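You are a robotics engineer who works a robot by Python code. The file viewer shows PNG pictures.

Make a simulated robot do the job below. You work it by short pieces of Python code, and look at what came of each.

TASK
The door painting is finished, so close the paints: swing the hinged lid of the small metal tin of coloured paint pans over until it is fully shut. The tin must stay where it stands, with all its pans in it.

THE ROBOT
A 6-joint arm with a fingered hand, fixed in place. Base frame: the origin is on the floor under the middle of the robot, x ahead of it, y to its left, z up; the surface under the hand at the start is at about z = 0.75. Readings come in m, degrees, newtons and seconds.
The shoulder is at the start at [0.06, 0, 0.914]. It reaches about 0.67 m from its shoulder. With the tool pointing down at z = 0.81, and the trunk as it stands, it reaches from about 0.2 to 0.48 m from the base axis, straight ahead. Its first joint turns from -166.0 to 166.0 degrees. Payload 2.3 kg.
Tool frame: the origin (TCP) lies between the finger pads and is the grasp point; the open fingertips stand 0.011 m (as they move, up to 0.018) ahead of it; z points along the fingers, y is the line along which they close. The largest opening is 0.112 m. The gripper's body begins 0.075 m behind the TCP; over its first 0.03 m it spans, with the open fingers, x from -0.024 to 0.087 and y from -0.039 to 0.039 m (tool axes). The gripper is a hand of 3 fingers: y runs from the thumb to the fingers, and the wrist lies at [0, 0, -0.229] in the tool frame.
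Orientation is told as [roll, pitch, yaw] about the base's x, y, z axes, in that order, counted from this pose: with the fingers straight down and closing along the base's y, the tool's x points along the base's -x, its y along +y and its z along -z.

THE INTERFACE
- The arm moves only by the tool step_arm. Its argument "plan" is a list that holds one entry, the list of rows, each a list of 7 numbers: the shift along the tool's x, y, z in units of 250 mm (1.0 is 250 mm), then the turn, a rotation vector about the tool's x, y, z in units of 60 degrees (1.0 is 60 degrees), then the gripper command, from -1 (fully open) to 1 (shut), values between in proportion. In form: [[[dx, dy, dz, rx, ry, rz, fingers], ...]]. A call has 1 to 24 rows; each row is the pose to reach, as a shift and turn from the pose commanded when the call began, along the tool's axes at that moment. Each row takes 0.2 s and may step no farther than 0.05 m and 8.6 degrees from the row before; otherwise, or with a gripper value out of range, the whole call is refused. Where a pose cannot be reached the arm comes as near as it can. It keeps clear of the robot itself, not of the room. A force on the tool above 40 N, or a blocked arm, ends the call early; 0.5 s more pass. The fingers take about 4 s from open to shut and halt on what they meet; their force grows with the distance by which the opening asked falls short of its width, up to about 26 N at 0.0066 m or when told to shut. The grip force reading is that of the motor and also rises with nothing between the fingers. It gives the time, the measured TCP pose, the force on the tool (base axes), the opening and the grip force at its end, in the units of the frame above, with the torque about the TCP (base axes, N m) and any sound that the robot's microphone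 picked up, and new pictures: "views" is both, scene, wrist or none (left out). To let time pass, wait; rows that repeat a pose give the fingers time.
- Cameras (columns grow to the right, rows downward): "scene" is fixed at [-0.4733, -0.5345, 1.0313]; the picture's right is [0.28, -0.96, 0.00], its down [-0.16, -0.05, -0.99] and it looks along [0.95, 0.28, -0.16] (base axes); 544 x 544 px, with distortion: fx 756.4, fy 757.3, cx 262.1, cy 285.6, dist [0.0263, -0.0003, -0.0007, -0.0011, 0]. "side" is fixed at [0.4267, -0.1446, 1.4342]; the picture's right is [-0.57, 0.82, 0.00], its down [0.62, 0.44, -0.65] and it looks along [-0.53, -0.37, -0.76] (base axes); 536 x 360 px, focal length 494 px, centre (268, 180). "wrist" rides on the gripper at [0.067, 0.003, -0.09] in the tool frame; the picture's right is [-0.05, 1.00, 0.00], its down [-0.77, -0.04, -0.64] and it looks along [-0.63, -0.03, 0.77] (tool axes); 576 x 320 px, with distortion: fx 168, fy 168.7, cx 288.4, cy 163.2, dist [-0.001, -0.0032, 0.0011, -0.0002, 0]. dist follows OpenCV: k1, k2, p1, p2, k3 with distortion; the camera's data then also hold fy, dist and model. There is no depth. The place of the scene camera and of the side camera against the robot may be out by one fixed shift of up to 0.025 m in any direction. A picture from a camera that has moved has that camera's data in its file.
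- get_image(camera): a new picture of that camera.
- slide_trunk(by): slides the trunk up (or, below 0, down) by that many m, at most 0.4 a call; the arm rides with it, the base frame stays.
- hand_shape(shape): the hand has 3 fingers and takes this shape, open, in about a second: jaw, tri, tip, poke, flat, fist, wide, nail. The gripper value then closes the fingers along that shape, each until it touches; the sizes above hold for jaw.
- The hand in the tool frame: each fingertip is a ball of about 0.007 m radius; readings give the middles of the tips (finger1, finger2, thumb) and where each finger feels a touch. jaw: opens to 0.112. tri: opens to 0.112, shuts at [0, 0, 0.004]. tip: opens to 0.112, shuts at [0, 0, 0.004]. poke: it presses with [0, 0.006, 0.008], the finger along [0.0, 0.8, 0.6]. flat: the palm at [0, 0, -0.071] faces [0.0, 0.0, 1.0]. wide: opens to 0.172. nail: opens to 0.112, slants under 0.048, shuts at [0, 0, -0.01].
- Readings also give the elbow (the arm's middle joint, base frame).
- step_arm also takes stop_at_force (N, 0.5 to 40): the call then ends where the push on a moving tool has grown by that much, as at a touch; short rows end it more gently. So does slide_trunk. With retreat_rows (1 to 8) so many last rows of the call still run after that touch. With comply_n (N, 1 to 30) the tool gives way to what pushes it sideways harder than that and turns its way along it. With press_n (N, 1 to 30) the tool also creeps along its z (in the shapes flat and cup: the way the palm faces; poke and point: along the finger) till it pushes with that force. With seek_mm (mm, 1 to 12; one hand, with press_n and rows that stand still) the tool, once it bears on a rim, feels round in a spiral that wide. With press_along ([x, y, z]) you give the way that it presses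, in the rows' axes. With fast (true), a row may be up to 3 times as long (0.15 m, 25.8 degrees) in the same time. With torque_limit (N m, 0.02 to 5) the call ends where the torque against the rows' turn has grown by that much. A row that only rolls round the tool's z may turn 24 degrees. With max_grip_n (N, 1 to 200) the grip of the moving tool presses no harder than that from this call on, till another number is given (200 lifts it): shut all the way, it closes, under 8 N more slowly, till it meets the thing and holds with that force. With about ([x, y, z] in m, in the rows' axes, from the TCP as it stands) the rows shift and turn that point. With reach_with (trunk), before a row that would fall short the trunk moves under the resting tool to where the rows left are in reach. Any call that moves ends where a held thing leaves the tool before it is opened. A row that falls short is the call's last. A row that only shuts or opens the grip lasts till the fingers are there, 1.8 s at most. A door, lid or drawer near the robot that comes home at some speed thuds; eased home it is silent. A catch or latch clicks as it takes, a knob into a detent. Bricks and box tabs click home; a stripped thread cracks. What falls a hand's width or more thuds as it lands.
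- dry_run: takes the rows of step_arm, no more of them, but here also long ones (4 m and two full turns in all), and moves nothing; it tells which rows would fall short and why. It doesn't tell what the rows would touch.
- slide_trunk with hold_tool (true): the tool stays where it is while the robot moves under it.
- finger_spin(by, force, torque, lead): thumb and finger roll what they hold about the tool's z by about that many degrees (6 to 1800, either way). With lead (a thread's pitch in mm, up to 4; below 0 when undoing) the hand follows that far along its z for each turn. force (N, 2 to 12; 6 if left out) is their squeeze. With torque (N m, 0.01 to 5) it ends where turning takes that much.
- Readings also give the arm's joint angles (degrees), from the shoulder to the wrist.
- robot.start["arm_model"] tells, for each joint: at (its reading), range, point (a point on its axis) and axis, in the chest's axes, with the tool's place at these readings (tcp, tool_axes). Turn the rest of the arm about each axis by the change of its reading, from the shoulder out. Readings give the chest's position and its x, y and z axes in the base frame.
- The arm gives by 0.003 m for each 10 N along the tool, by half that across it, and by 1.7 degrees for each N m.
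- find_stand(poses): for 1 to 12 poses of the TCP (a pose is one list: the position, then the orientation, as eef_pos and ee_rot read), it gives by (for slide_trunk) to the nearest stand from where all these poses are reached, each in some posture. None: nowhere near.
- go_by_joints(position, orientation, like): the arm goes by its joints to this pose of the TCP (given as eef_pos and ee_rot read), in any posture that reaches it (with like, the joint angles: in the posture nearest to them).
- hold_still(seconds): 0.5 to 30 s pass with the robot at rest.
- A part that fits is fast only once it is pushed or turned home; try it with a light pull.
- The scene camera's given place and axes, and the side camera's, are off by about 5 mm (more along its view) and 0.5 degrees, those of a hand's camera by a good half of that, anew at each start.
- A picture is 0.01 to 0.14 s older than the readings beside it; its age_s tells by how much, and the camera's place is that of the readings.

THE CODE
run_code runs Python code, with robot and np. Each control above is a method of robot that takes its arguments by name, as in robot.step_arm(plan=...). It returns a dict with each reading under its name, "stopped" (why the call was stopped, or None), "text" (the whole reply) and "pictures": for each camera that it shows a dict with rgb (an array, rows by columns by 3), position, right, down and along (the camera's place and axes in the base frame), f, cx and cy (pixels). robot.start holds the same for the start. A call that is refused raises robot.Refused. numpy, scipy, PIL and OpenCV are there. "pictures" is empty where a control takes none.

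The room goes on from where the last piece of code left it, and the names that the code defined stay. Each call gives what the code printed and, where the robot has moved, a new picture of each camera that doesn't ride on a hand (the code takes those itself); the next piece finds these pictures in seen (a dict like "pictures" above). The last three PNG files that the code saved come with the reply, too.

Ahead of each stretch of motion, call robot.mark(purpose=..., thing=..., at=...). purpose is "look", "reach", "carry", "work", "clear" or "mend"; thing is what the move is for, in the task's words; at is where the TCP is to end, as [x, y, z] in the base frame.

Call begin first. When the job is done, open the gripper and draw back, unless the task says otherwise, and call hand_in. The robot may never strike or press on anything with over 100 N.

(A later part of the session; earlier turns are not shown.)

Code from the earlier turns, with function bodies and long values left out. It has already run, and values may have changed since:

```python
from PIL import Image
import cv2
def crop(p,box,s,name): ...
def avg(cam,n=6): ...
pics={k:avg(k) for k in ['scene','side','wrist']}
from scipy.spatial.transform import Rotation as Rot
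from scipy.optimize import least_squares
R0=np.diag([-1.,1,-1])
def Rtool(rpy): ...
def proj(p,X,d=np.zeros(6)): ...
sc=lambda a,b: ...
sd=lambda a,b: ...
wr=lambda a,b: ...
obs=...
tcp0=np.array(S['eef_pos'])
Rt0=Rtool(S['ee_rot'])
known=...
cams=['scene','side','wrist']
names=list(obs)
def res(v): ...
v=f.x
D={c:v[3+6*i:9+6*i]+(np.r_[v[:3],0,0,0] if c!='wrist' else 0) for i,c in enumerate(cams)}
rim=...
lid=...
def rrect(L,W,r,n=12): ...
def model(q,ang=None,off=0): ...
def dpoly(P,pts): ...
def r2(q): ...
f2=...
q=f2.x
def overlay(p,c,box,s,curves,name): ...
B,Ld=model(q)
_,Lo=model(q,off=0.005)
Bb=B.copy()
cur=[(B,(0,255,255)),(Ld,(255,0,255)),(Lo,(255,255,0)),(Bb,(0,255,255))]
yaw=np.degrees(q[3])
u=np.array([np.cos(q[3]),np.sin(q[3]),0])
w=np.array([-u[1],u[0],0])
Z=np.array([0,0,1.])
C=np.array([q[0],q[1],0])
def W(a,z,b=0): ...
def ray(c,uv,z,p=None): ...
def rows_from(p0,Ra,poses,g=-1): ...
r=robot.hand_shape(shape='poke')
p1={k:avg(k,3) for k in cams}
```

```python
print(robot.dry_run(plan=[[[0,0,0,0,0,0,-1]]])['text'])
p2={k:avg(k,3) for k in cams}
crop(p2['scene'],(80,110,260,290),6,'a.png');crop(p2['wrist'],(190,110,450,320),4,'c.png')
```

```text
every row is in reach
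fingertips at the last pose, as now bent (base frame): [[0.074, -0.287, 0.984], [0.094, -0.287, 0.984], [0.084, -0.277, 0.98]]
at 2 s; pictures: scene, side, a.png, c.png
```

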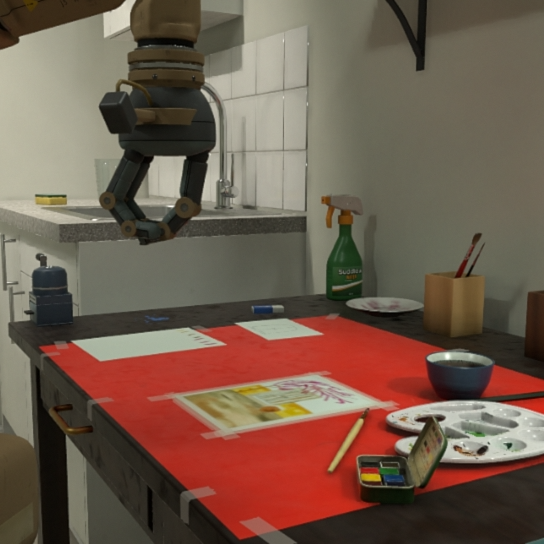

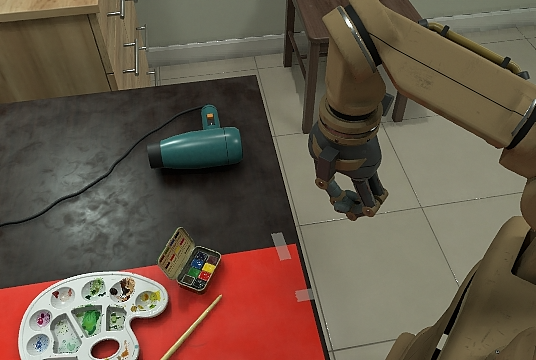

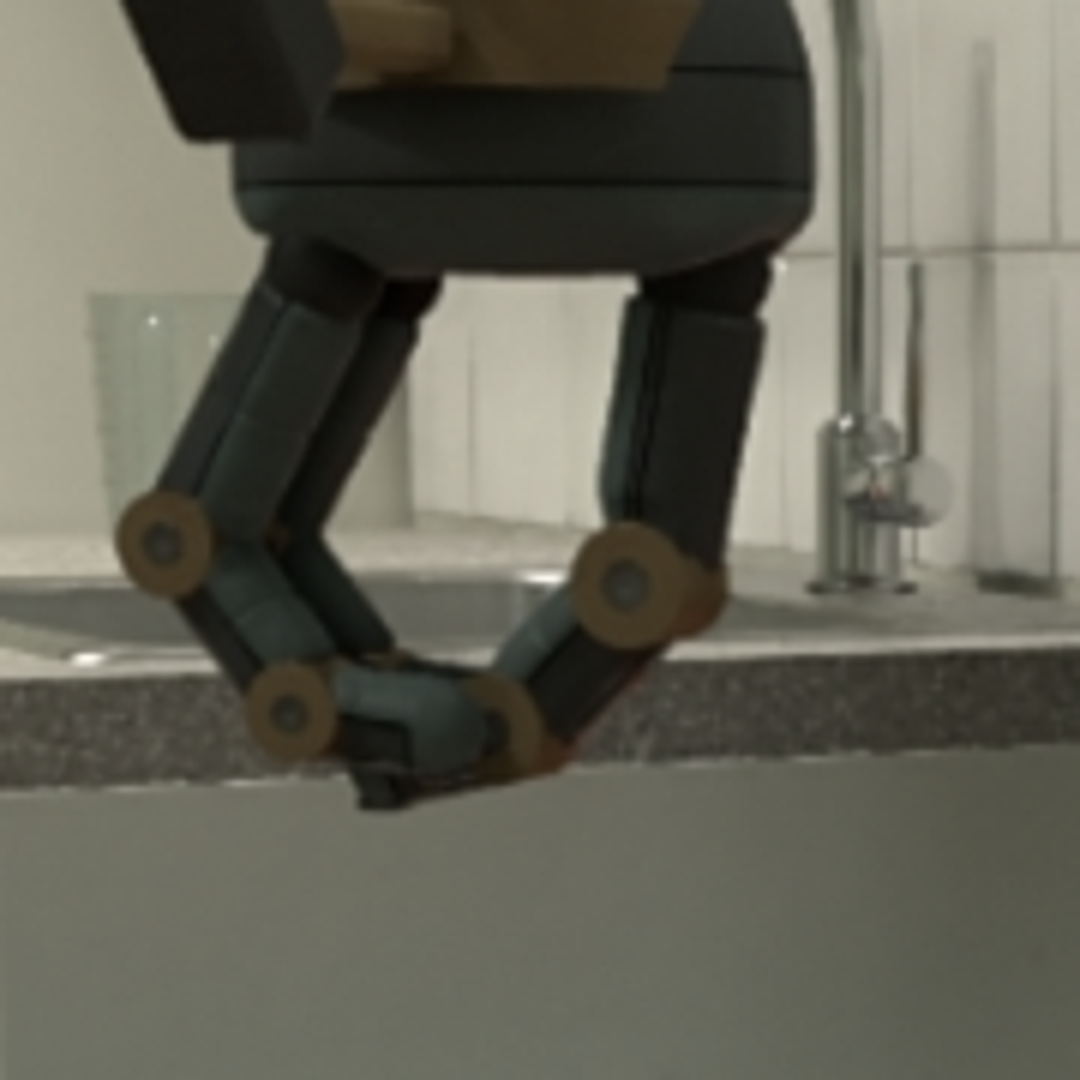

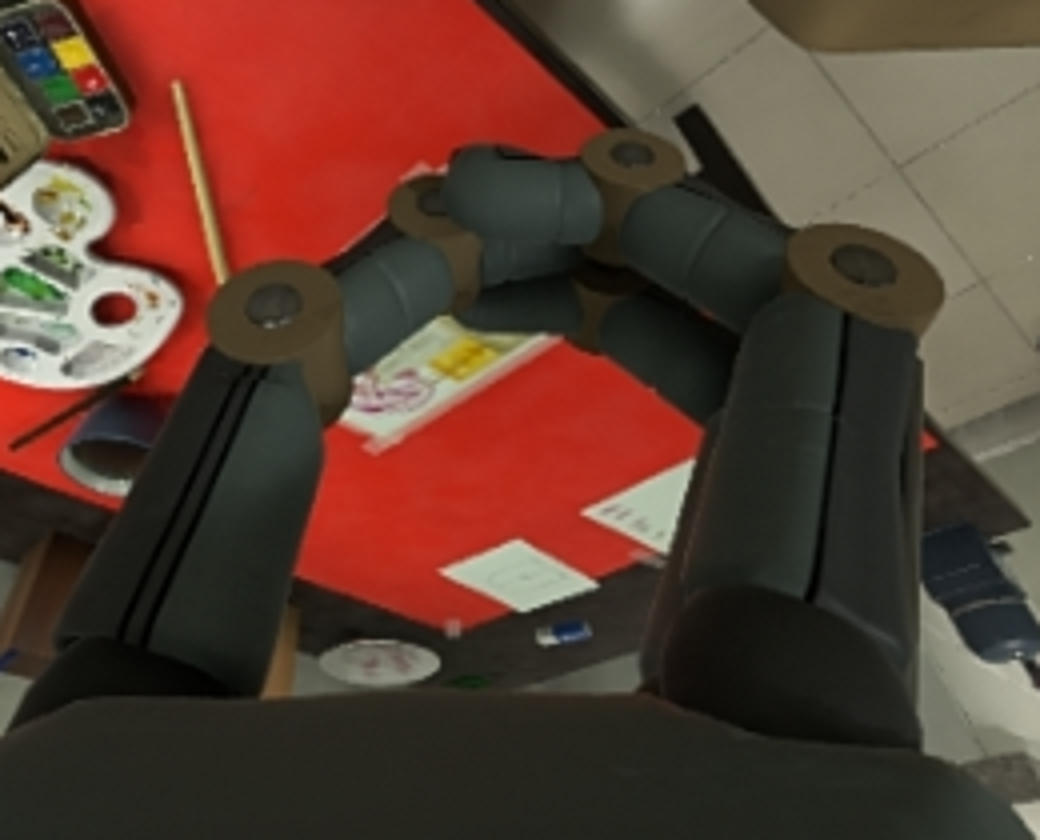

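```python
def Rh(th,psi,phi=0):
    return Rot.from_rotvec(w*np.radians(phi)).as_matrix()@Rot.from_rotvec(-u*np.radians(th)).as_matrix()@Rot.from_rotvec(Z*np.radians(yaw+psi)).as_matrix()@R0
def loc(X): X=np.atleast_2d(X)-C; return np.c_[X@u,X@w,X[:,2]]
tt=np.array([0,-0.034,0.003]);ff=np.array([[0.01,0.033,0.003],[-0.01,0.033,0.003]])
for th,psi,phi in [(27,55,0),(29,55,0),(29,55,5),(30,55,8),(31,55,8),(30,50,8)]:
    R=Rh(th,psi,phi);p=W(-0.068,0.798,-0.003)-R@tt
    d=R@np.array([0,np.sin(.55),np.cos(.55)])
    print(th,psi,phi,'beta',np.degrees(np.arctan2(-d@w,-d[2])).round(1),loc(p+ff@R.T).round(3).tolist())
    print('  ',robot.dry_run(plan=[rows_from(tcp0,Rt0,[(p+Z*0.032+w*0.004,R),(p,R)])])['text'].split('\n')[0])
```

```text
27 55 0 beta 7.6 [[-0.064, -0.041, 0.784], [-0.052, -0.026, 0.777]]
   every row is in reach
29 55 0 beta 9.6 [[-0.064, -0.042, 0.783], [-0.052, -0.027, 0.775]]
   every row is in reach
29 55 5 beta 10.1 [[-0.065, -0.042, 0.789], [-0.054, -0.027, 0.78]]
   every row is in reach
30 55 8 beta 11.5 [[-0.065, -0.042, 0.791], [-0.055, -0.028, 0.782]]
   every row is in reach
31 55 8 beta 12.6 [[-0.065, -0.042, 0.791], [-0.055, -0.028, 0.781]]
   every row is in reach
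30 50 8 beta 9.1 [[-0.063, -0.037, 0.789], [-0.051, -0.024, 0.779]]
   every row is in reach
at 2 s; pictures: scene, side
```

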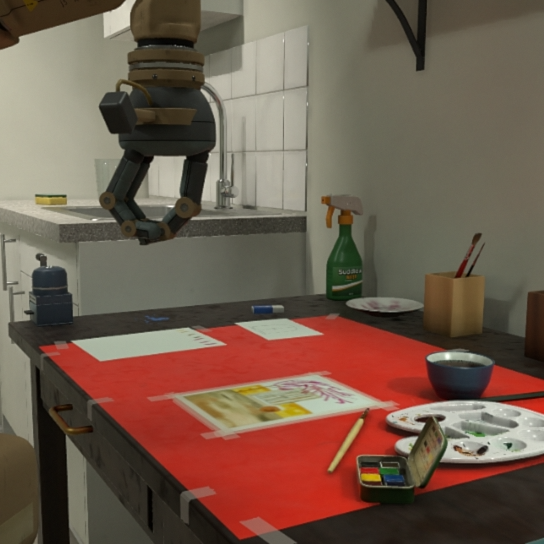

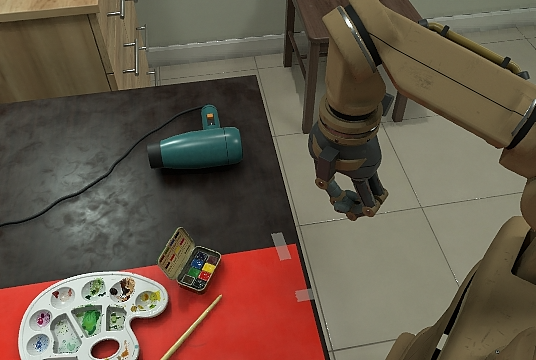

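```python
from scipy.spatial.transform import Slerp
Rw=Rh(27,52,4);ph=W(-0.064,0.836,-0.003)-Rw@tt
G=0.11
cur_p=np.array(r['eef_pos']);cur_R=Rtool(r['ee_rot'])
sl=Slerp([0,1],Rot.from_matrix([cur_R,Rw]))
N=16;poses=[]
ctrl=(cur_p+ph)/2+Z*0.015
for i in range(1,N+1):
    t=i/N;s=t*t*(3-2*t)
    poses.append(((1-s)**2*cur_p+2*s*(1-s)*ctrl+s*s*ph,sl(s).as_matrix()))
rows=rows_from(cur_p,cur_R,poses,G)
d=robot.dry_run(plan=[rows])['text'];print(d)
if d.startswith('every'):
    robot.mark(purpose='reach',thing='lid of the paint tin',at=ph.round(4).tolist())
    r=robot.hand_shape(shape='nail');print(r['fingertips'],r['eef_pos'],r['ee_rot'])
    r=robot.step_arm(plan=[rows]);print(r['text'])
    cur_p,cur_R=ph,Rw
    print(ph,Rot.from_matrix(Rw@R0).as_euler('xyz',degrees=True))
def tipsW(r): return np.array(r['eef_pos'])+np.array(r['fingertips'])@Rtool(r['ee_rot']).T
def circ(p,X,rad=0.007):
    d=X-p['position'];d/=np.linalg.norm(d);a=np.cross(d,Z);a/=np.linalg.norm(a);b=np.cross(d,a)
    t=np.linspace(0,2*np.pi,25)[:,None];return X+rad*(np.cos(t)*a+np.sin(t)*b)
def look(r,ang=None):
    global pn
    pn={k:avg(k,3) for k in cams};T=tipsW(r);print('tips u,w,z',loc(T).round(4).tolist())
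    B,Ld=model(q,None if ang is None else np.radians(ang))
    for c,box,s,n in [('scene',(330,340,510,520),6,'a.png'),('side',(120,170,260,310),7,'b.png'),('wrist',(140,40,440,320),3,'c.png')]:
        overlay(pn[c],c,box,s,[(B,(0,255,255)),(Ld,(255,0,255))]+[(circ(pn[c],x),(255,255,0)) for x in T],n)
look(r)
```

```text
every row is in reach
fingertips at the last pose, as now bent (base frame): [[0.129, -0.514, 0.848], [0.137, -0.498, 0.84], [0.124, -0.504, 0.838]]
[[0.0095, 0.0636, 0.0051], [-0.0088, 0.0635, 0.0049], [-0.0007, -0.0621, 0.0051]] [0.0833, -0.297, 0.9672] [0.0, -0.1, 0.1]
time_s: 6.7
eef_pos: [0.1428, -0.5181, 0.8315]
ee_rot: [-14.3, 23.4, 62.6]
ft_force: [-0.2, -0.6, 0.4]
wrist_torque: [-0.02, -0.02, 0.0]
finger_gap: 0.0497
grip_force: 0.1
shape: nail
fingertips: [[0.0105, 0.0321, -0.0083], [-0.0103, 0.0315, -0.009], [0.0001, -0.0325, -0.0088]]
joint angles: [79.8, 56.6, 0.0, 36.1, -22.3, 71.0, 105.7]
elbow: [0.0955, -0.2051, 1.0154]
joints allow a turn about the tool's z of: [60.0, -270.0]
trunk travel left (down, up): [-0.269, 0.321]
chest position: [-0.0008, 0.0004, 0.9146]
chest axes: [[1.0, 0.0, 0.001], [0.0, 1.0, 0.0003], [-0.001, -0.0003, 1.0]]
[ 0.14312038 -0.51618825  0.83105545] [-14.13604595  23.5671957   63.10952145]
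tips u,w,z [[-0.0624, -0.0315, 0.8358], [-0.0495, -0.017, 0.8283], [-0.0044, -0.0599, 0.8467]]
at 7 s; pictures: scene, side, a.png, b.png, c.png
```

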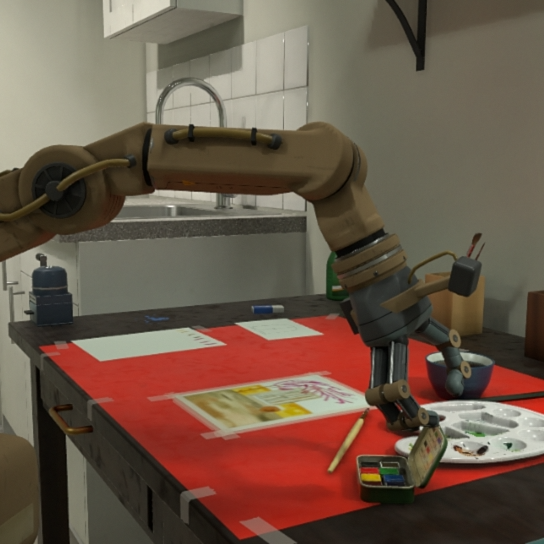

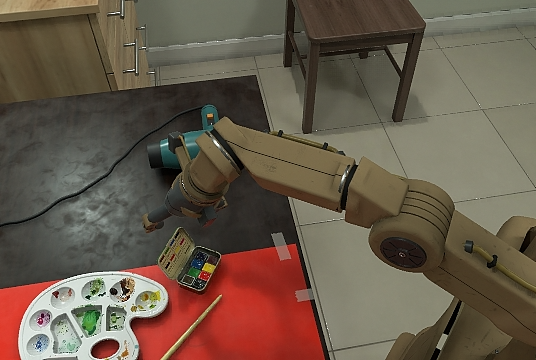

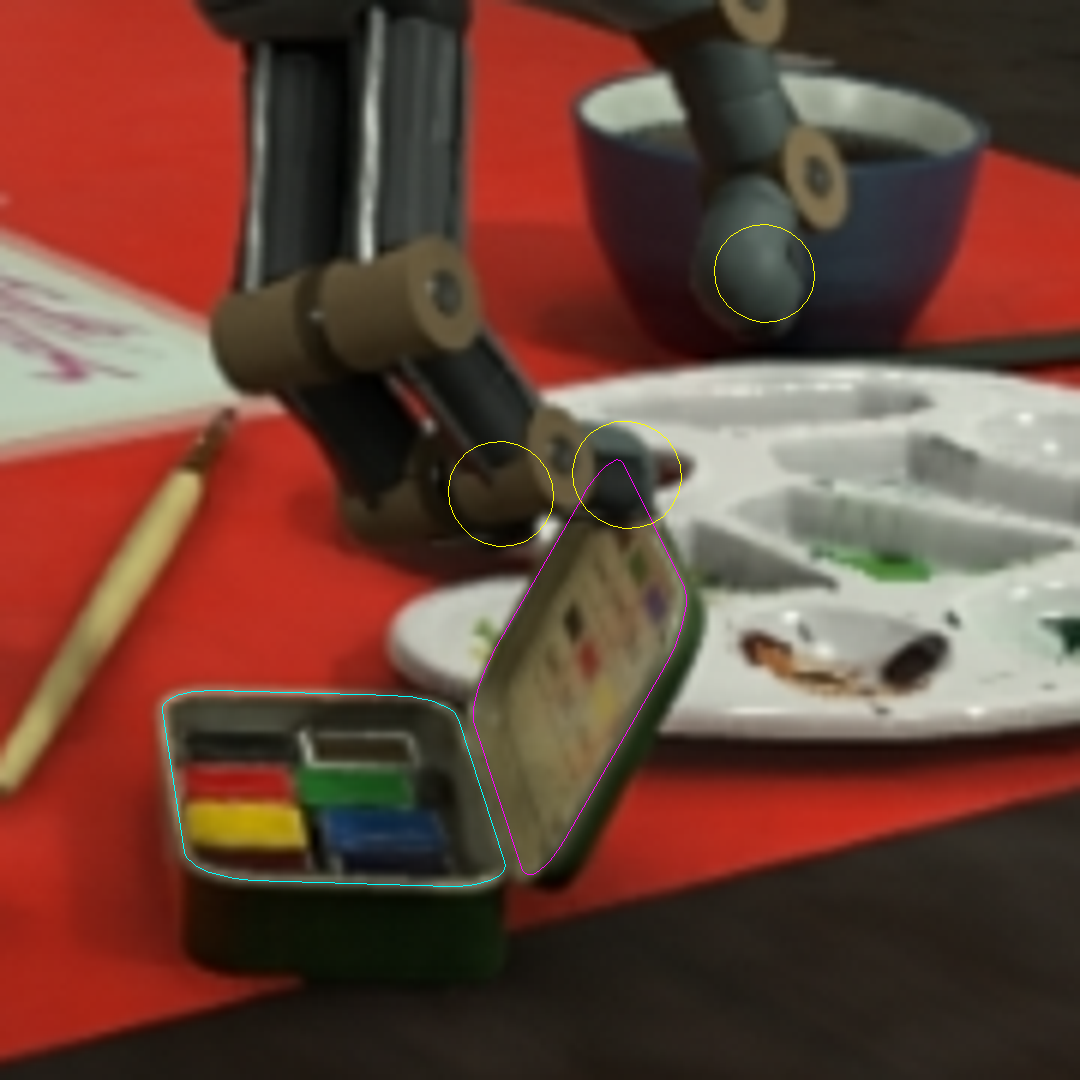

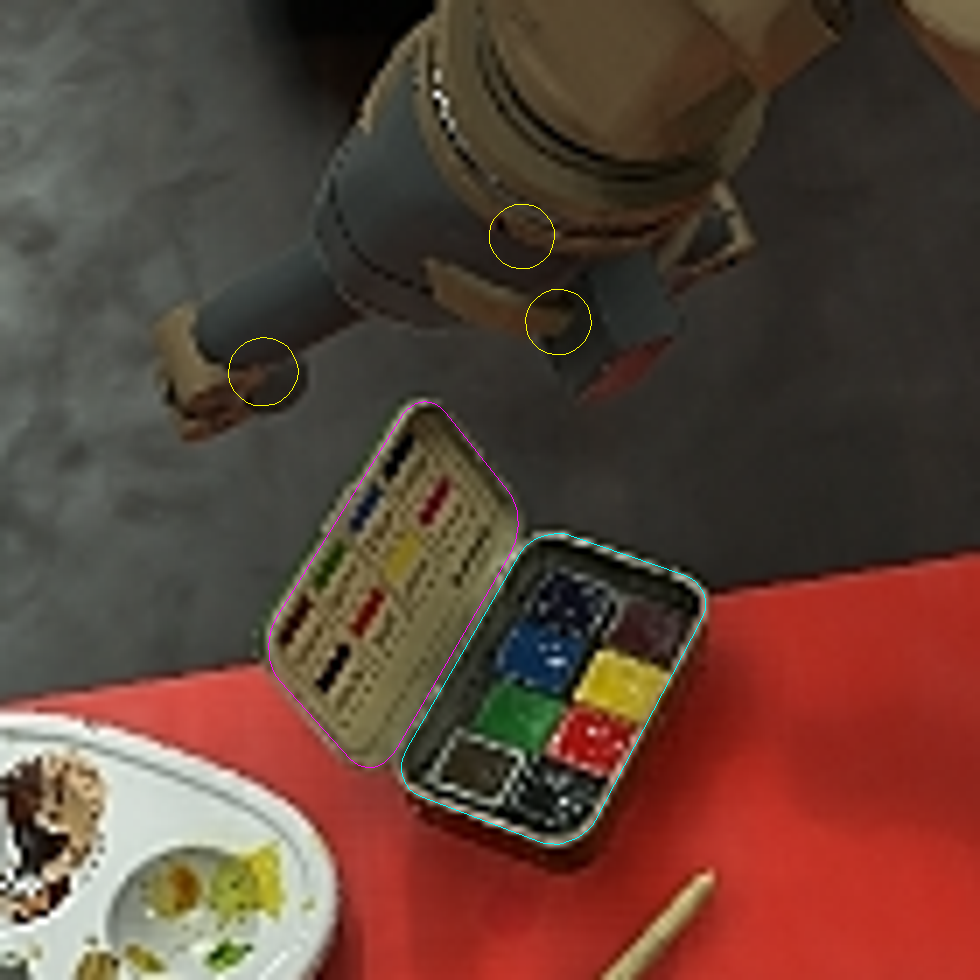

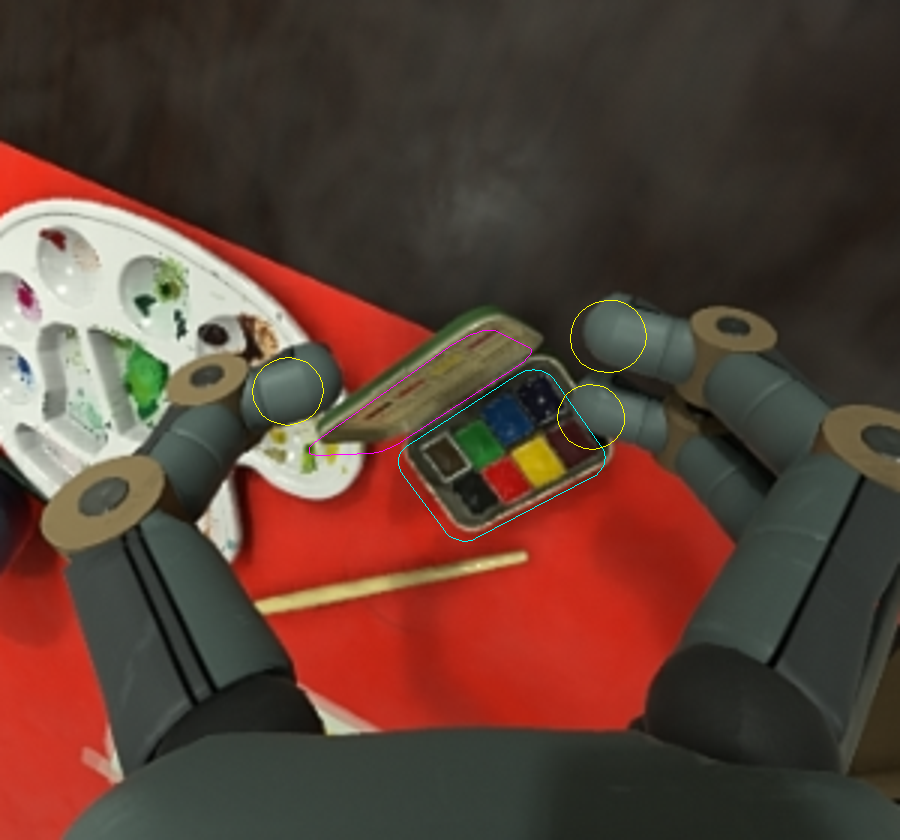

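```python
pH=pn;rH=r
print(robot.dry_run(plan=[[[0,0,0,0,0,0,G]]])['text'])
print({k:b for k,b in pH['wrist'].items() if k!='rgb'})
crop(pH['wrist'],(210,125,370,245),7,'a.png');crop(pH['scene'],(350,300,490,450),7,'b.png');crop(pH['side'],(130,190,200,250),12,'c.png')
```

```text
every row is in reach
fingertips at the last pose, as now bent (base frame): [[0.11, -0.51, 0.837], [0.119, -0.494, 0.829], [0.172, -0.524, 0.847]]
{'position': array([ 0.1079, -0.5299,  0.9365]), 'right': array([-0.8849,  0.3971, -0.2435]), 'down': array([0.3324, 0.9045, 0.2669]), 'along': array([ 0.3263,  0.1552, -0.9324]), 'f': 168.0, 'cx': 288.4, 'cy': 163.2, 'fy': 168.7, 'dist': array([-0.001 , -0.0032,  0.0011, -0.0002,  0.    ]), 'model': 'radial', 'age_s': 0.017}
at 7 s; pictures: scene, side, a.png, b.png, c.png
```

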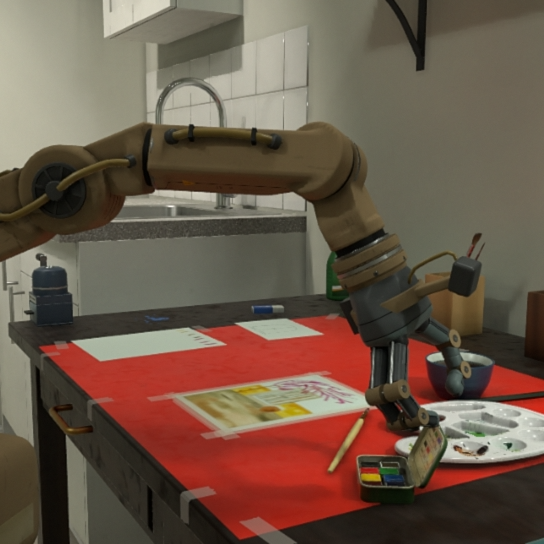

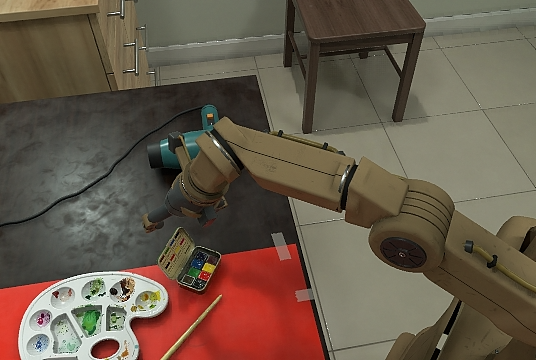

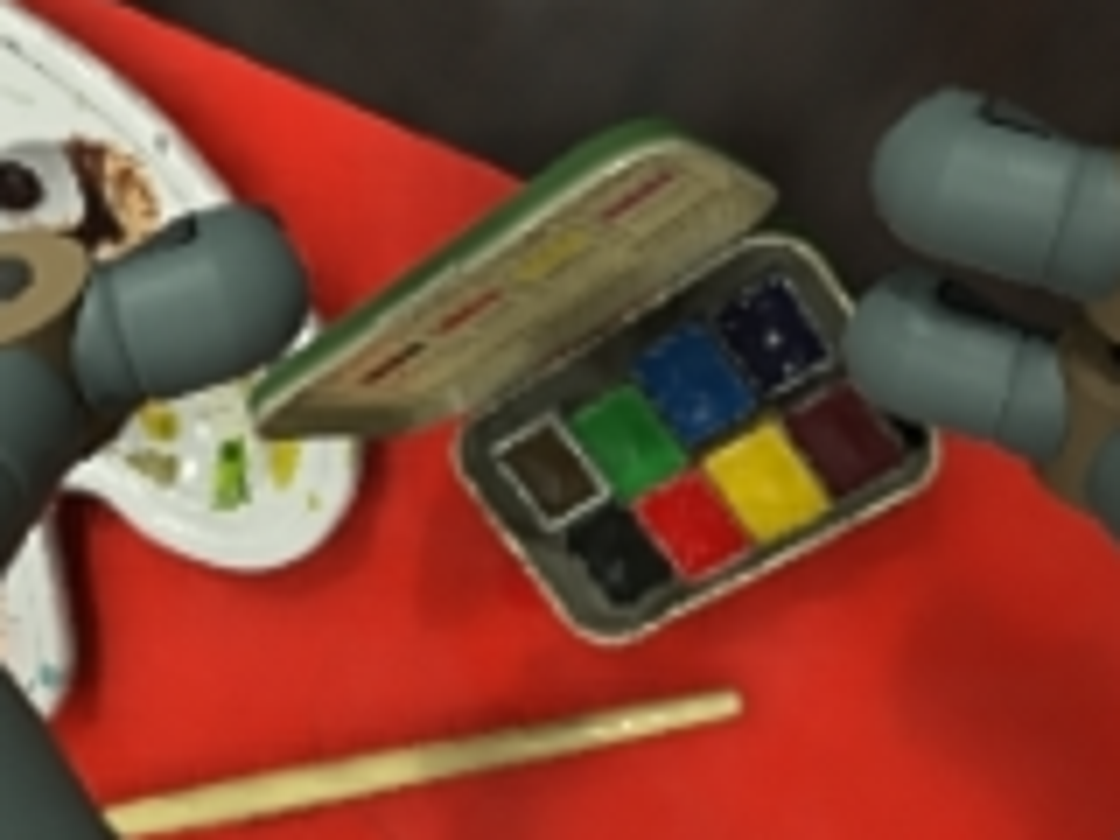

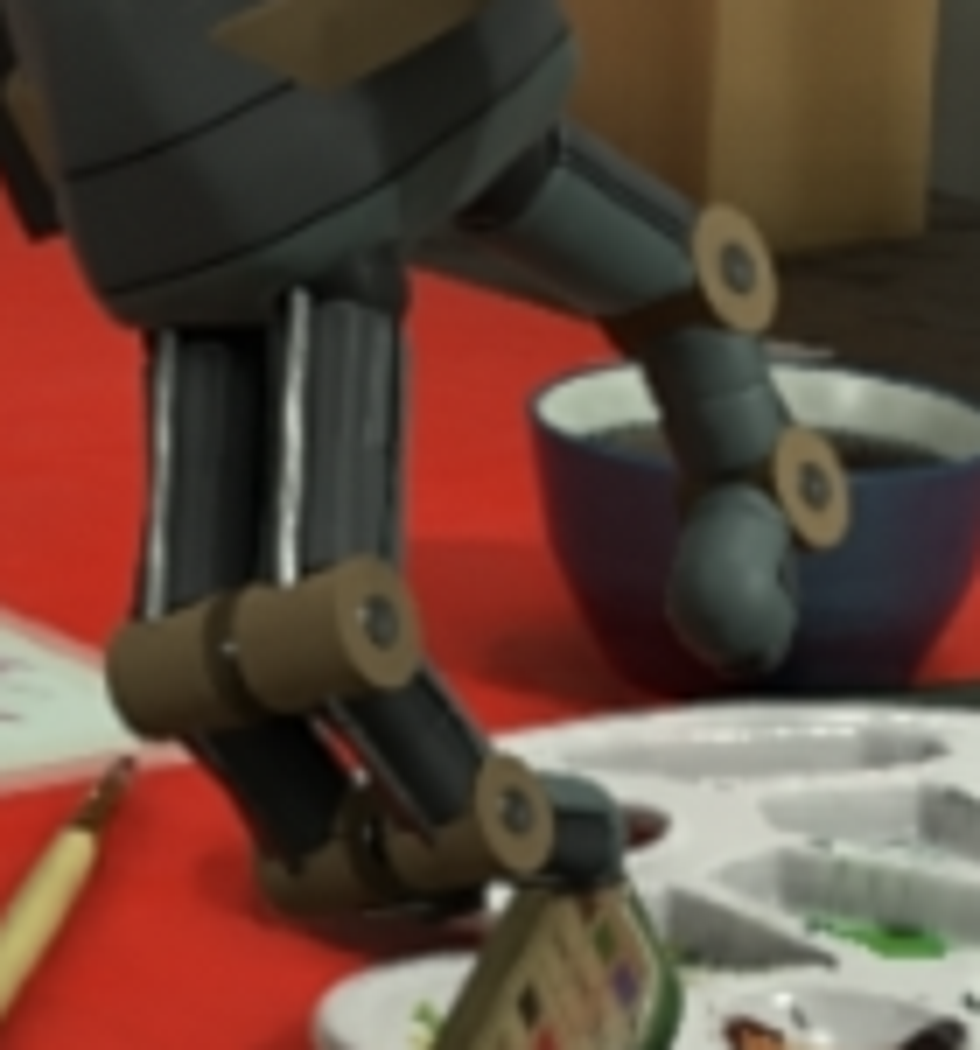

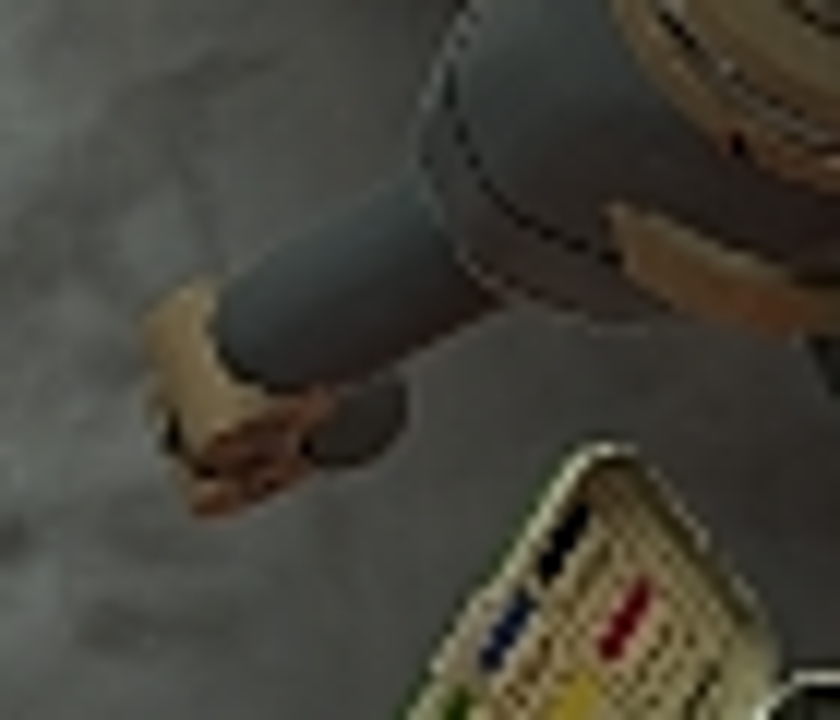

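```python
w2=lambda a,b:(210+a/7,125+b/7)
for n,a in dict(yel=(765,483),grn=(628,442),red=(695,523),blu=(692,380),lred=(467,312),lblk=(393,364),lyel=(548,256),brush=(738,702)).items(): obs[n]['w2']=w2(*a)
pics['w2']=pH['wrist'];RH=Rtool(rH['ee_rot']);TH=tipsW(rH)
# tool pose at the time of the pictures, from the wrist camera's data
A=lambda p:np.array([p['right'],p['down'],p['along']]).T
RH=A(pH['wrist'])@A(pics['wrist']).T@Rt0;pHt=pH['wrist']['position']-RH@Rt0.T@(pics['wrist']['position']-tcp0)
print(pHt,rH['eef_pos'],Rot.from_matrix(RH@R0).as_euler('xyz',degrees=True))
TH=pHt+np.array(rH['fingertips'])@RH.T
known2=known+[(TH[2],dict(w2=w2(228,285),scene=(350+733/7,300+607/7),side=(130+352/12,190+410/12))),(TH[0],dict(w2=w2(950,168))),(TH[1],dict(w2=w2(915,340)))]
def getD(v):
    e=v[15:21]
    return {'scene':v[3:9]+np.r_[v[:3],0,0,0],'side':v[9:15]+np.r_[v[:3],0,0,0],'wrist':np.r_[Rt0@e[:3],Rt0@e[3:]],'w2':np.r_[RH@e[:3],RH@e[3:]]}
def res(v):
    r=[v[:3]/0.012]
    for i,k in enumerate([1,1,.6]): r+=[v[3+6*i:6+6*i]/(0.004*k),v[6+6*i:9+6*i]/np.radians(.4*k)]
    D=getD(v)
    for n,x in zip(names,v[21:].reshape(-1,3)):
        for c,a in obs[n].items(): r.append((proj(pics[c],x,D[c])[0]-a)/0.6)
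    for j,(x,o) in enumerate(known2):
        for c,a in o.items(): r.append((proj(pics[c],x,D[c])[0]-a)/(2 if j<3 else 0.8))
    return np.concatenate(r)
f=least_squares(res,v);v=f.x;D=getD(v);eW=v[15:21];print(f.cost,eW.round(4),f.fun[-22:].round(1))
print({n:v[21+3*i:24+3*i].round(4).tolist() for i,n in enumerate(names)})
rim['w2']=[w2(*a) for a in [(460,440),(520,550),(590,635),(640,632),(780,555),(915,482),(810,255),(760,240),(560,360)]]
lid['w2']=[w2(*a) for a in [(255,420),(400,318),(600,178),(670,140),(740,170),(330,435)]]
c4=cams+['w2']
def r2(q):
    B,Ld=model(q)
    return np.concatenate([dpoly(proj(pics[c],B,D[c]),np.array(rim[c])) for c in c4]+[dpoly(proj(pics[c],Ld,D[c]),np.array(lid[c])) for c in c4])
f2=least_squares(r2,q,x_scale=[.01,.01,.01,.1,.01,.01,.01,.1,.01,.01]);q=f2.x
print(q.round(4),np.degrees(q[[3,7]]),np.abs(f2.fun).mean())
yaw=np.degrees(q[3]);u=np.array([np.cos(q[3]),np.sin(q[3]),0]);w=np.array([-u[1],u[0],0]);C=np.array([q[0],q[1],0])
print(loc(TH).round(4))
Lo=model(q,off=0.004)[1];print(loc(Lo).min(0),loc(Lo).max(0),loc(model(q)[1]).max(0))
```

```text
[ 0.14354685 -0.51812931  0.83027236] [0.1428, -0.5181, 0.8315] [-14.21405219  23.40205119  62.6241599 ]
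14.738413590504624 [ 0.0017 -0.0035 -0.0006  0.0025  0.0011  0.0015] [ 0.2  0.7 -1.  -0.1 -0.2  0.1 -0.3  0.  -0.5  0.   0.9  0.1 -0.3  0.2
  0.5 -0.1 -1.   0.1  0.7 -1.2 -0.4  1.2]
{'corner': [0.0328, -0.3742, 0.7498], 'brush': [0.1755, -0.4162, 0.7532], 'yel': [0.1535, -0.4577, 0.7615], 'grn': [0.1722, -0.4713, 0.7615], 'red': [0.1675, -0.4543, 0.7617], 'blu': [0.1581, -0.4774, 0.7615], 'lred': [0.1796, -0.5048, 0.7826], 'lblk': [0.1939, -0.5014, 0.7831], 'lblu': [0.1658, -0.5149, 0.7976], 'lyel': [0.1648, -0.5082, 0.7816], 'brushtip': [0.3659, -0.4227, 0.7542], 'palorange': [0.3219, -0.4674, 0.7607], 'sun': [0.3356, -0.3105, 0.7516]}
[ 1.6300e-01 -4.6820e-01  7.6530e-01  2.2830e-01  7.1000e-02  4.5600e-02
  9.0000e-03  2.0201e+00 -2.6000e-03 -8.0000e-04] [ 13.08235079 115.74428831] 0.2730015261887219
[[-0.0616 -0.03    0.8346]
 [-0.0487 -0.0155  0.8271]
 [-0.0037 -0.0584  0.8455]]
[-0.03648229 -0.04967598  0.76272912] [ 0.03648229 -0.02899689  0.80561223] [ 0.03648229 -0.02539393  0.80734965]
at 7 s; pictures: none, as the robot has not moved
```

```python
ft=np.array(rH['fingertips']);tt=ft[2]
HW,HZ=-0.0246,0.765
def arc(a):
    k=np.clip((105-a)/105,0,1)
    s=0.043-0.008*np.clip((95-a)/95,0,1);n=0.0122;ar=np.radians(a)
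    X=W(HW+s*np.cos(ar)-n*np.sin(ar),HZ+s*np.sin(ar)+n*np.cos(ar),-0.004+0.002*k)
    R=Rh(27-14*k,53+7*k,4+2*k)
    return X,R
def tp(X,R): return (X-R@tt,R)
ext=np.array([ft[0],ft[1],ft[1]+[0,0.018,-0.010],[-0.0103,0.056,-0.046]])
for a in [125,115,100,80,60,40,20,0]:
    p,R=tp(*arc(a));print(a,loc(arc(a)[0]).round(4).tolist(),loc(p+ext@R.T).round(3).tolist())
R1=arc(125)[1]
path=[(W(a,z,-0.004),R1) for a,z in [(-0.060,0.841),(-0.0625,0.831),(-0.064,0.819),(-0.064,0.808),(-0.0635,0.800),(-0.0615,0.7958)]]+[arc(a) for a in [122,119.5,117,114.5,112,109,106,103,100,97,95]]
cur_p,cur_R=pHt,RH
rows=rows_from(cur_p,cur_R,[tp(*x) for x in path],G)
d=robot.dry_run(plan=[rows+rows_from(cur_p,cur_R,[tp(*arc(a)) for a in [80,60,40,20,0]],G)])['text'];print(d)
if d.startswith('every'):
    robot.mark(purpose='work',thing='lid of the paint tin',at=tp(*path[-1])[0].round(4).tolist())
    r=robot.step_arm(plan=[rows]);print(r['text']);cur_p,cur_R=tp(*path[-1]);print(cur_p)
def look(r,ang=None):
    global pn
    pn={k:avg(k,3) for k in cams}
    Rn=A(pn['wrist'])@A(pics['wrist']).T@Rt0;pt=pn['wrist']['position']-Rn@Rt0.T@(pics['wrist']['position']-tcp0)
    T=pt+np.array(r['fingertips'])@Rn.T;print('tips u,w,z',loc(T).round(4).tolist())
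    D['wrist']=np.r_[Rn@eW[:3],Rn@eW[3:]]
    B,Ld=model(q,None if ang is None else np.radians(ang));Bb=B.copy();Bb[:,2]=0.7505
    for c,box,s,n in [('scene',(330,380,480,520),7,'a.png'),('side',(130,200,250,310),8,'b.png'),('wrist',(160,140,420,320),4,'c.png')]:
        overlay(pn[c],c,box,s,[(B,(0,255,255)),(Bb,(0,160,160)),(Ld,(255,0,255))]+[(circ(pn[c],T[2],0.0078),(255,255,0))],n)
look(r,95)
```

```text
125 [[-0.004, -0.0593, 0.7932]] [[-0.063, -0.032, 0.783], [-0.05, -0.017, 0.775], [-0.064, -0.003, 0.78], [-0.068, 0.012, 0.803]]
115 [[-0.004, -0.0538, 0.7988]] [[-0.063, -0.027, 0.789], [-0.05, -0.012, 0.781], [-0.064, 0.002, 0.786], [-0.068, 0.018, 0.808]]
100 [[-0.0039, -0.0441, 0.8052]] [[-0.063, -0.017, 0.796], [-0.05, -0.002, 0.788], [-0.064, 0.012, 0.793], [-0.068, 0.027, 0.816]]
80 [[-0.0035, -0.0294, 0.8082]] [[-0.063, -0.003, 0.801], [-0.051, 0.012, 0.794], [-0.065, 0.026, 0.8], [-0.069, 0.04, 0.823]]
60 [[-0.0031, -0.0151, 0.8058]] [[-0.063, 0.01, 0.801], [-0.052, 0.026, 0.794], [-0.066, 0.039, 0.801], [-0.069, 0.052, 0.825]]
40 [[-0.0028, -0.0031, 0.799]] [[-0.063, 0.022, 0.796], [-0.052, 0.038, 0.79], [-0.067, 0.05, 0.798], [-0.07, 0.062, 0.823]]
20 [[-0.0024, 0.0057, 0.789]] [[-0.063, 0.029, 0.788], [-0.052, 0.046, 0.783], [-0.067, 0.058, 0.791], [-0.07, 0.069, 0.817]]
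0 [[-0.002, 0.0104, 0.7772]] [[-0.063, 0.033, 0.778], [-0.053, 0.05, 0.773], [-0.068, 0.061, 0.783], [-0.071, 0.071, 0.809]]
every row is in reach
fingertips at the last pose, as now bent (base frame): [[0.093, -0.449, 0.78], [0.1, -0.431, 0.775], [0.158, -0.457, 0.779]]
time_s: 10.5
eef_pos: [0.1389, -0.5, 0.794]
ee_rot: [-12.4, 23.0, 65.7]
ft_force: [0.7, 0.6, -0.5]
wrist_torque: [-0.02, -0.01, -0.02]
finger_gap: 0.0497
grip_force: 0.1
shape: nail
fingertips: [[0.0105, 0.0321, -0.0083], [-0.0103, 0.0315, -0.009], [0.0001, -0.0325, -0.0088]]
joint angles: [80.0, 50.7, 0.0, 57.0, -17.4, 54.1, 109.0]
elbow: [0.0929, -0.1918, 1.0343]
joints allow a turn about the tool's z of: [60.0, -280.0]
trunk travel left (down, up): [-0.269, 0.321]
chest position: [-0.0008, 0.0004, 0.9146]
chest axes: [[1.0, 0.0, 0.001], [0.0, 1.0, 0.0003], [-0.001, -0.0003, 1.0]]
[ 0.13879044 -0.50141319  0.79241859]
tips u,w,z [[-0.0616, -0.0123, 0.799], [-0.0495, 0.0029, 0.7916], [-0.0023, -0.0384, 0.8081]]
at 11 s; pictures: scene, side, a.png, b.png, c.png
```

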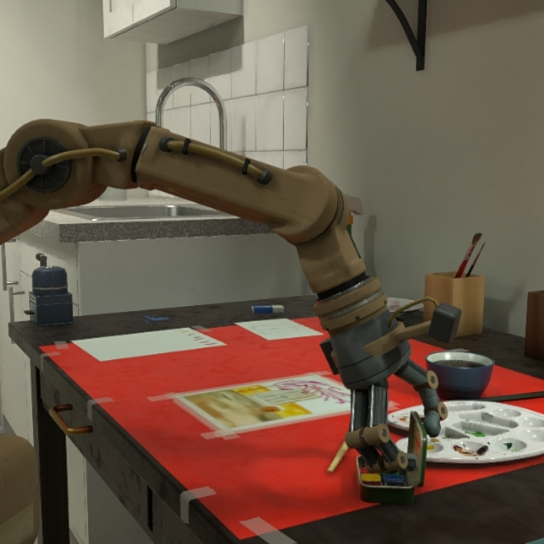

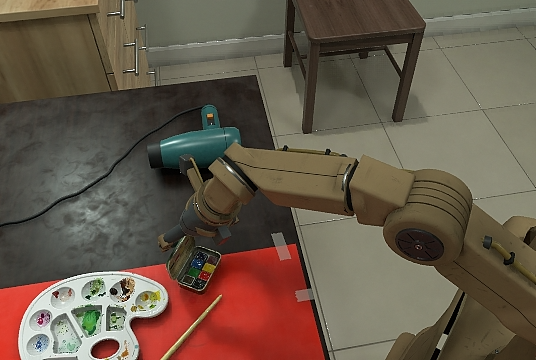

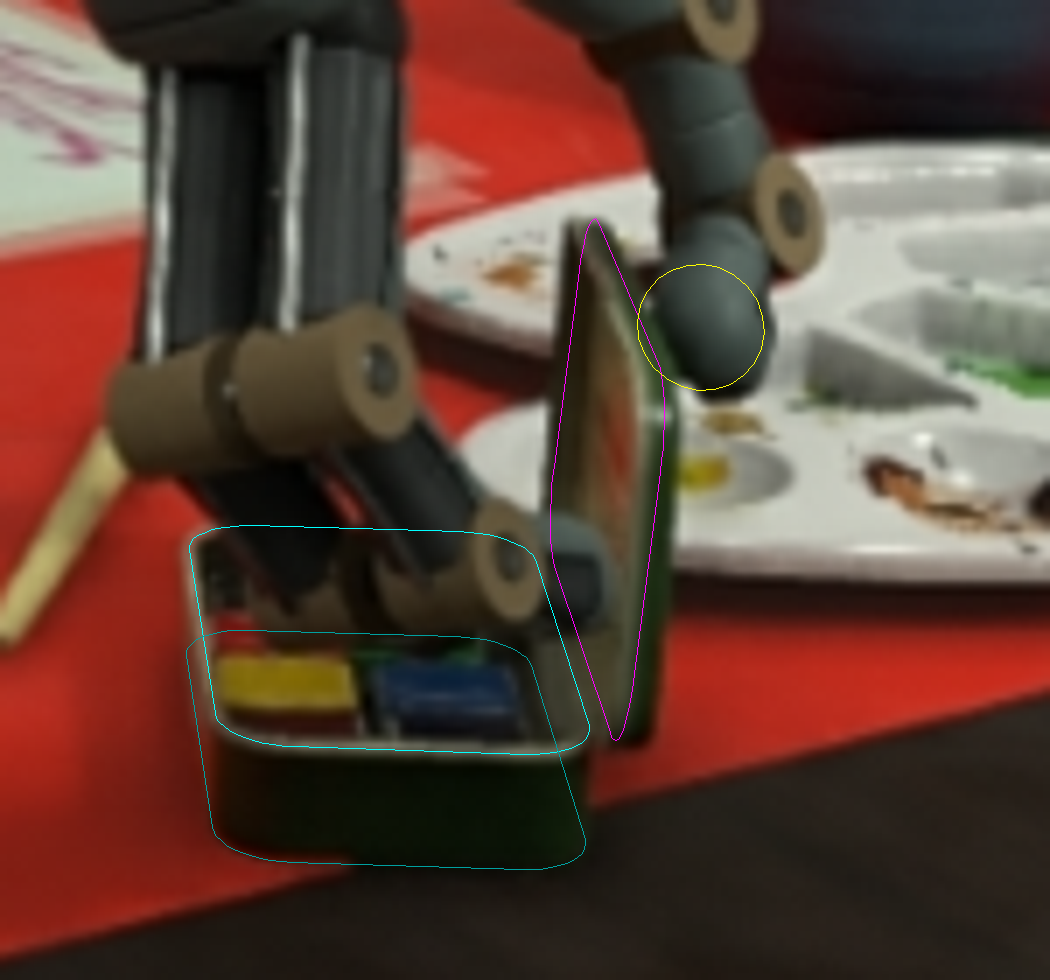

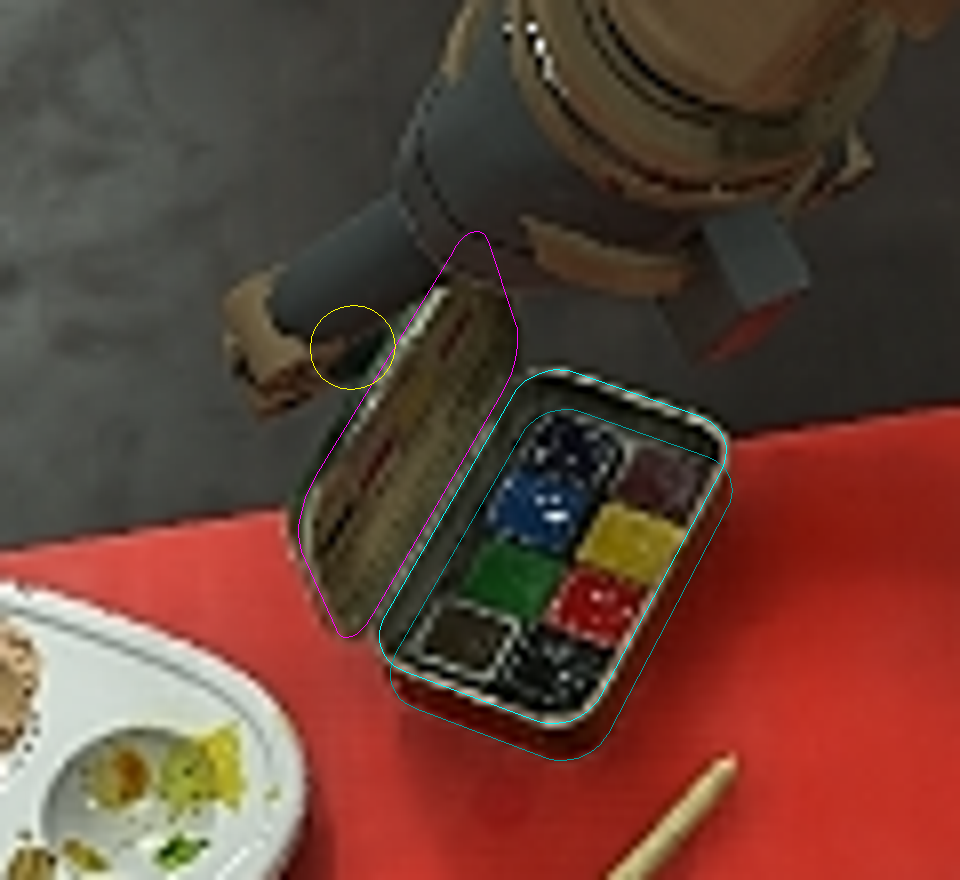

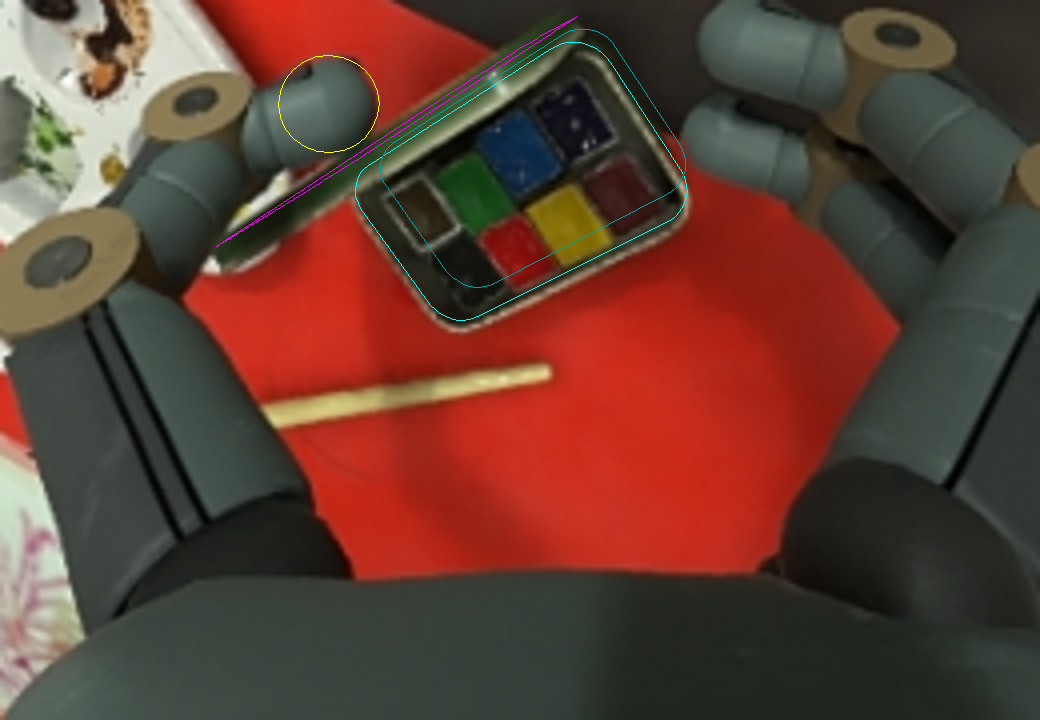

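```python
path=[arc(a) for a in np.linspace(92,12,21)]
rows=rows_from(cur_p,cur_R,[tp(*x) for x in path],G)
robot.mark(purpose='work',thing='lid of the paint tin',at=tp(*path[-1])[0].round(4).tolist())
r=robot.step_arm(plan=[rows]);print(r['text']);cur_p,cur_R=tp(*path[-1]);print(cur_p,loc(path[-1][0]))
look(r,12)
```

```text
time_s: 15.0
eef_pos: [0.1268, -0.4539, 0.7759]
ee_rot: [-2.5, 15.6, 72.7]
ft_force: [0.4, -0.2, -0.2]
wrist_torque: [-0.02, -0.01, -0.02]
finger_gap: 0.0497
grip_force: 0.1
shape: nail
fingertips: [[0.0105, 0.0321, -0.0083], [-0.0103, 0.0315, -0.009], [0.0001, -0.0325, -0.0088]]
joint angles: [79.0, 48.2, 0.0, 62.8, -23.5, 63.5, 103.7]
elbow: [0.0998, -0.1882, 1.0425]
joints allow a turn about the tool's z of: [70.0, -270.0]
trunk travel left (down, up): [-0.269, 0.321]
chest position: [-0.0008, 0.0005, 0.9146]
chest axes: [[1.0, 0.0, 0.001], [0.0, 1.0, 0.0003], [-0.001, -0.0003, 1.0]]
[ 0.12753815 -0.45378338  0.77455478] [[-0.00222857  0.00808709  0.78442041]]
tips u,w,z [[-0.0634, 0.032, 0.7858], [-0.0527, 0.0492, 0.7809], [-0.0021, 0.0089, 0.7862]]
at 15 s; pictures: scene, side, a.png, b.png, c.png
```

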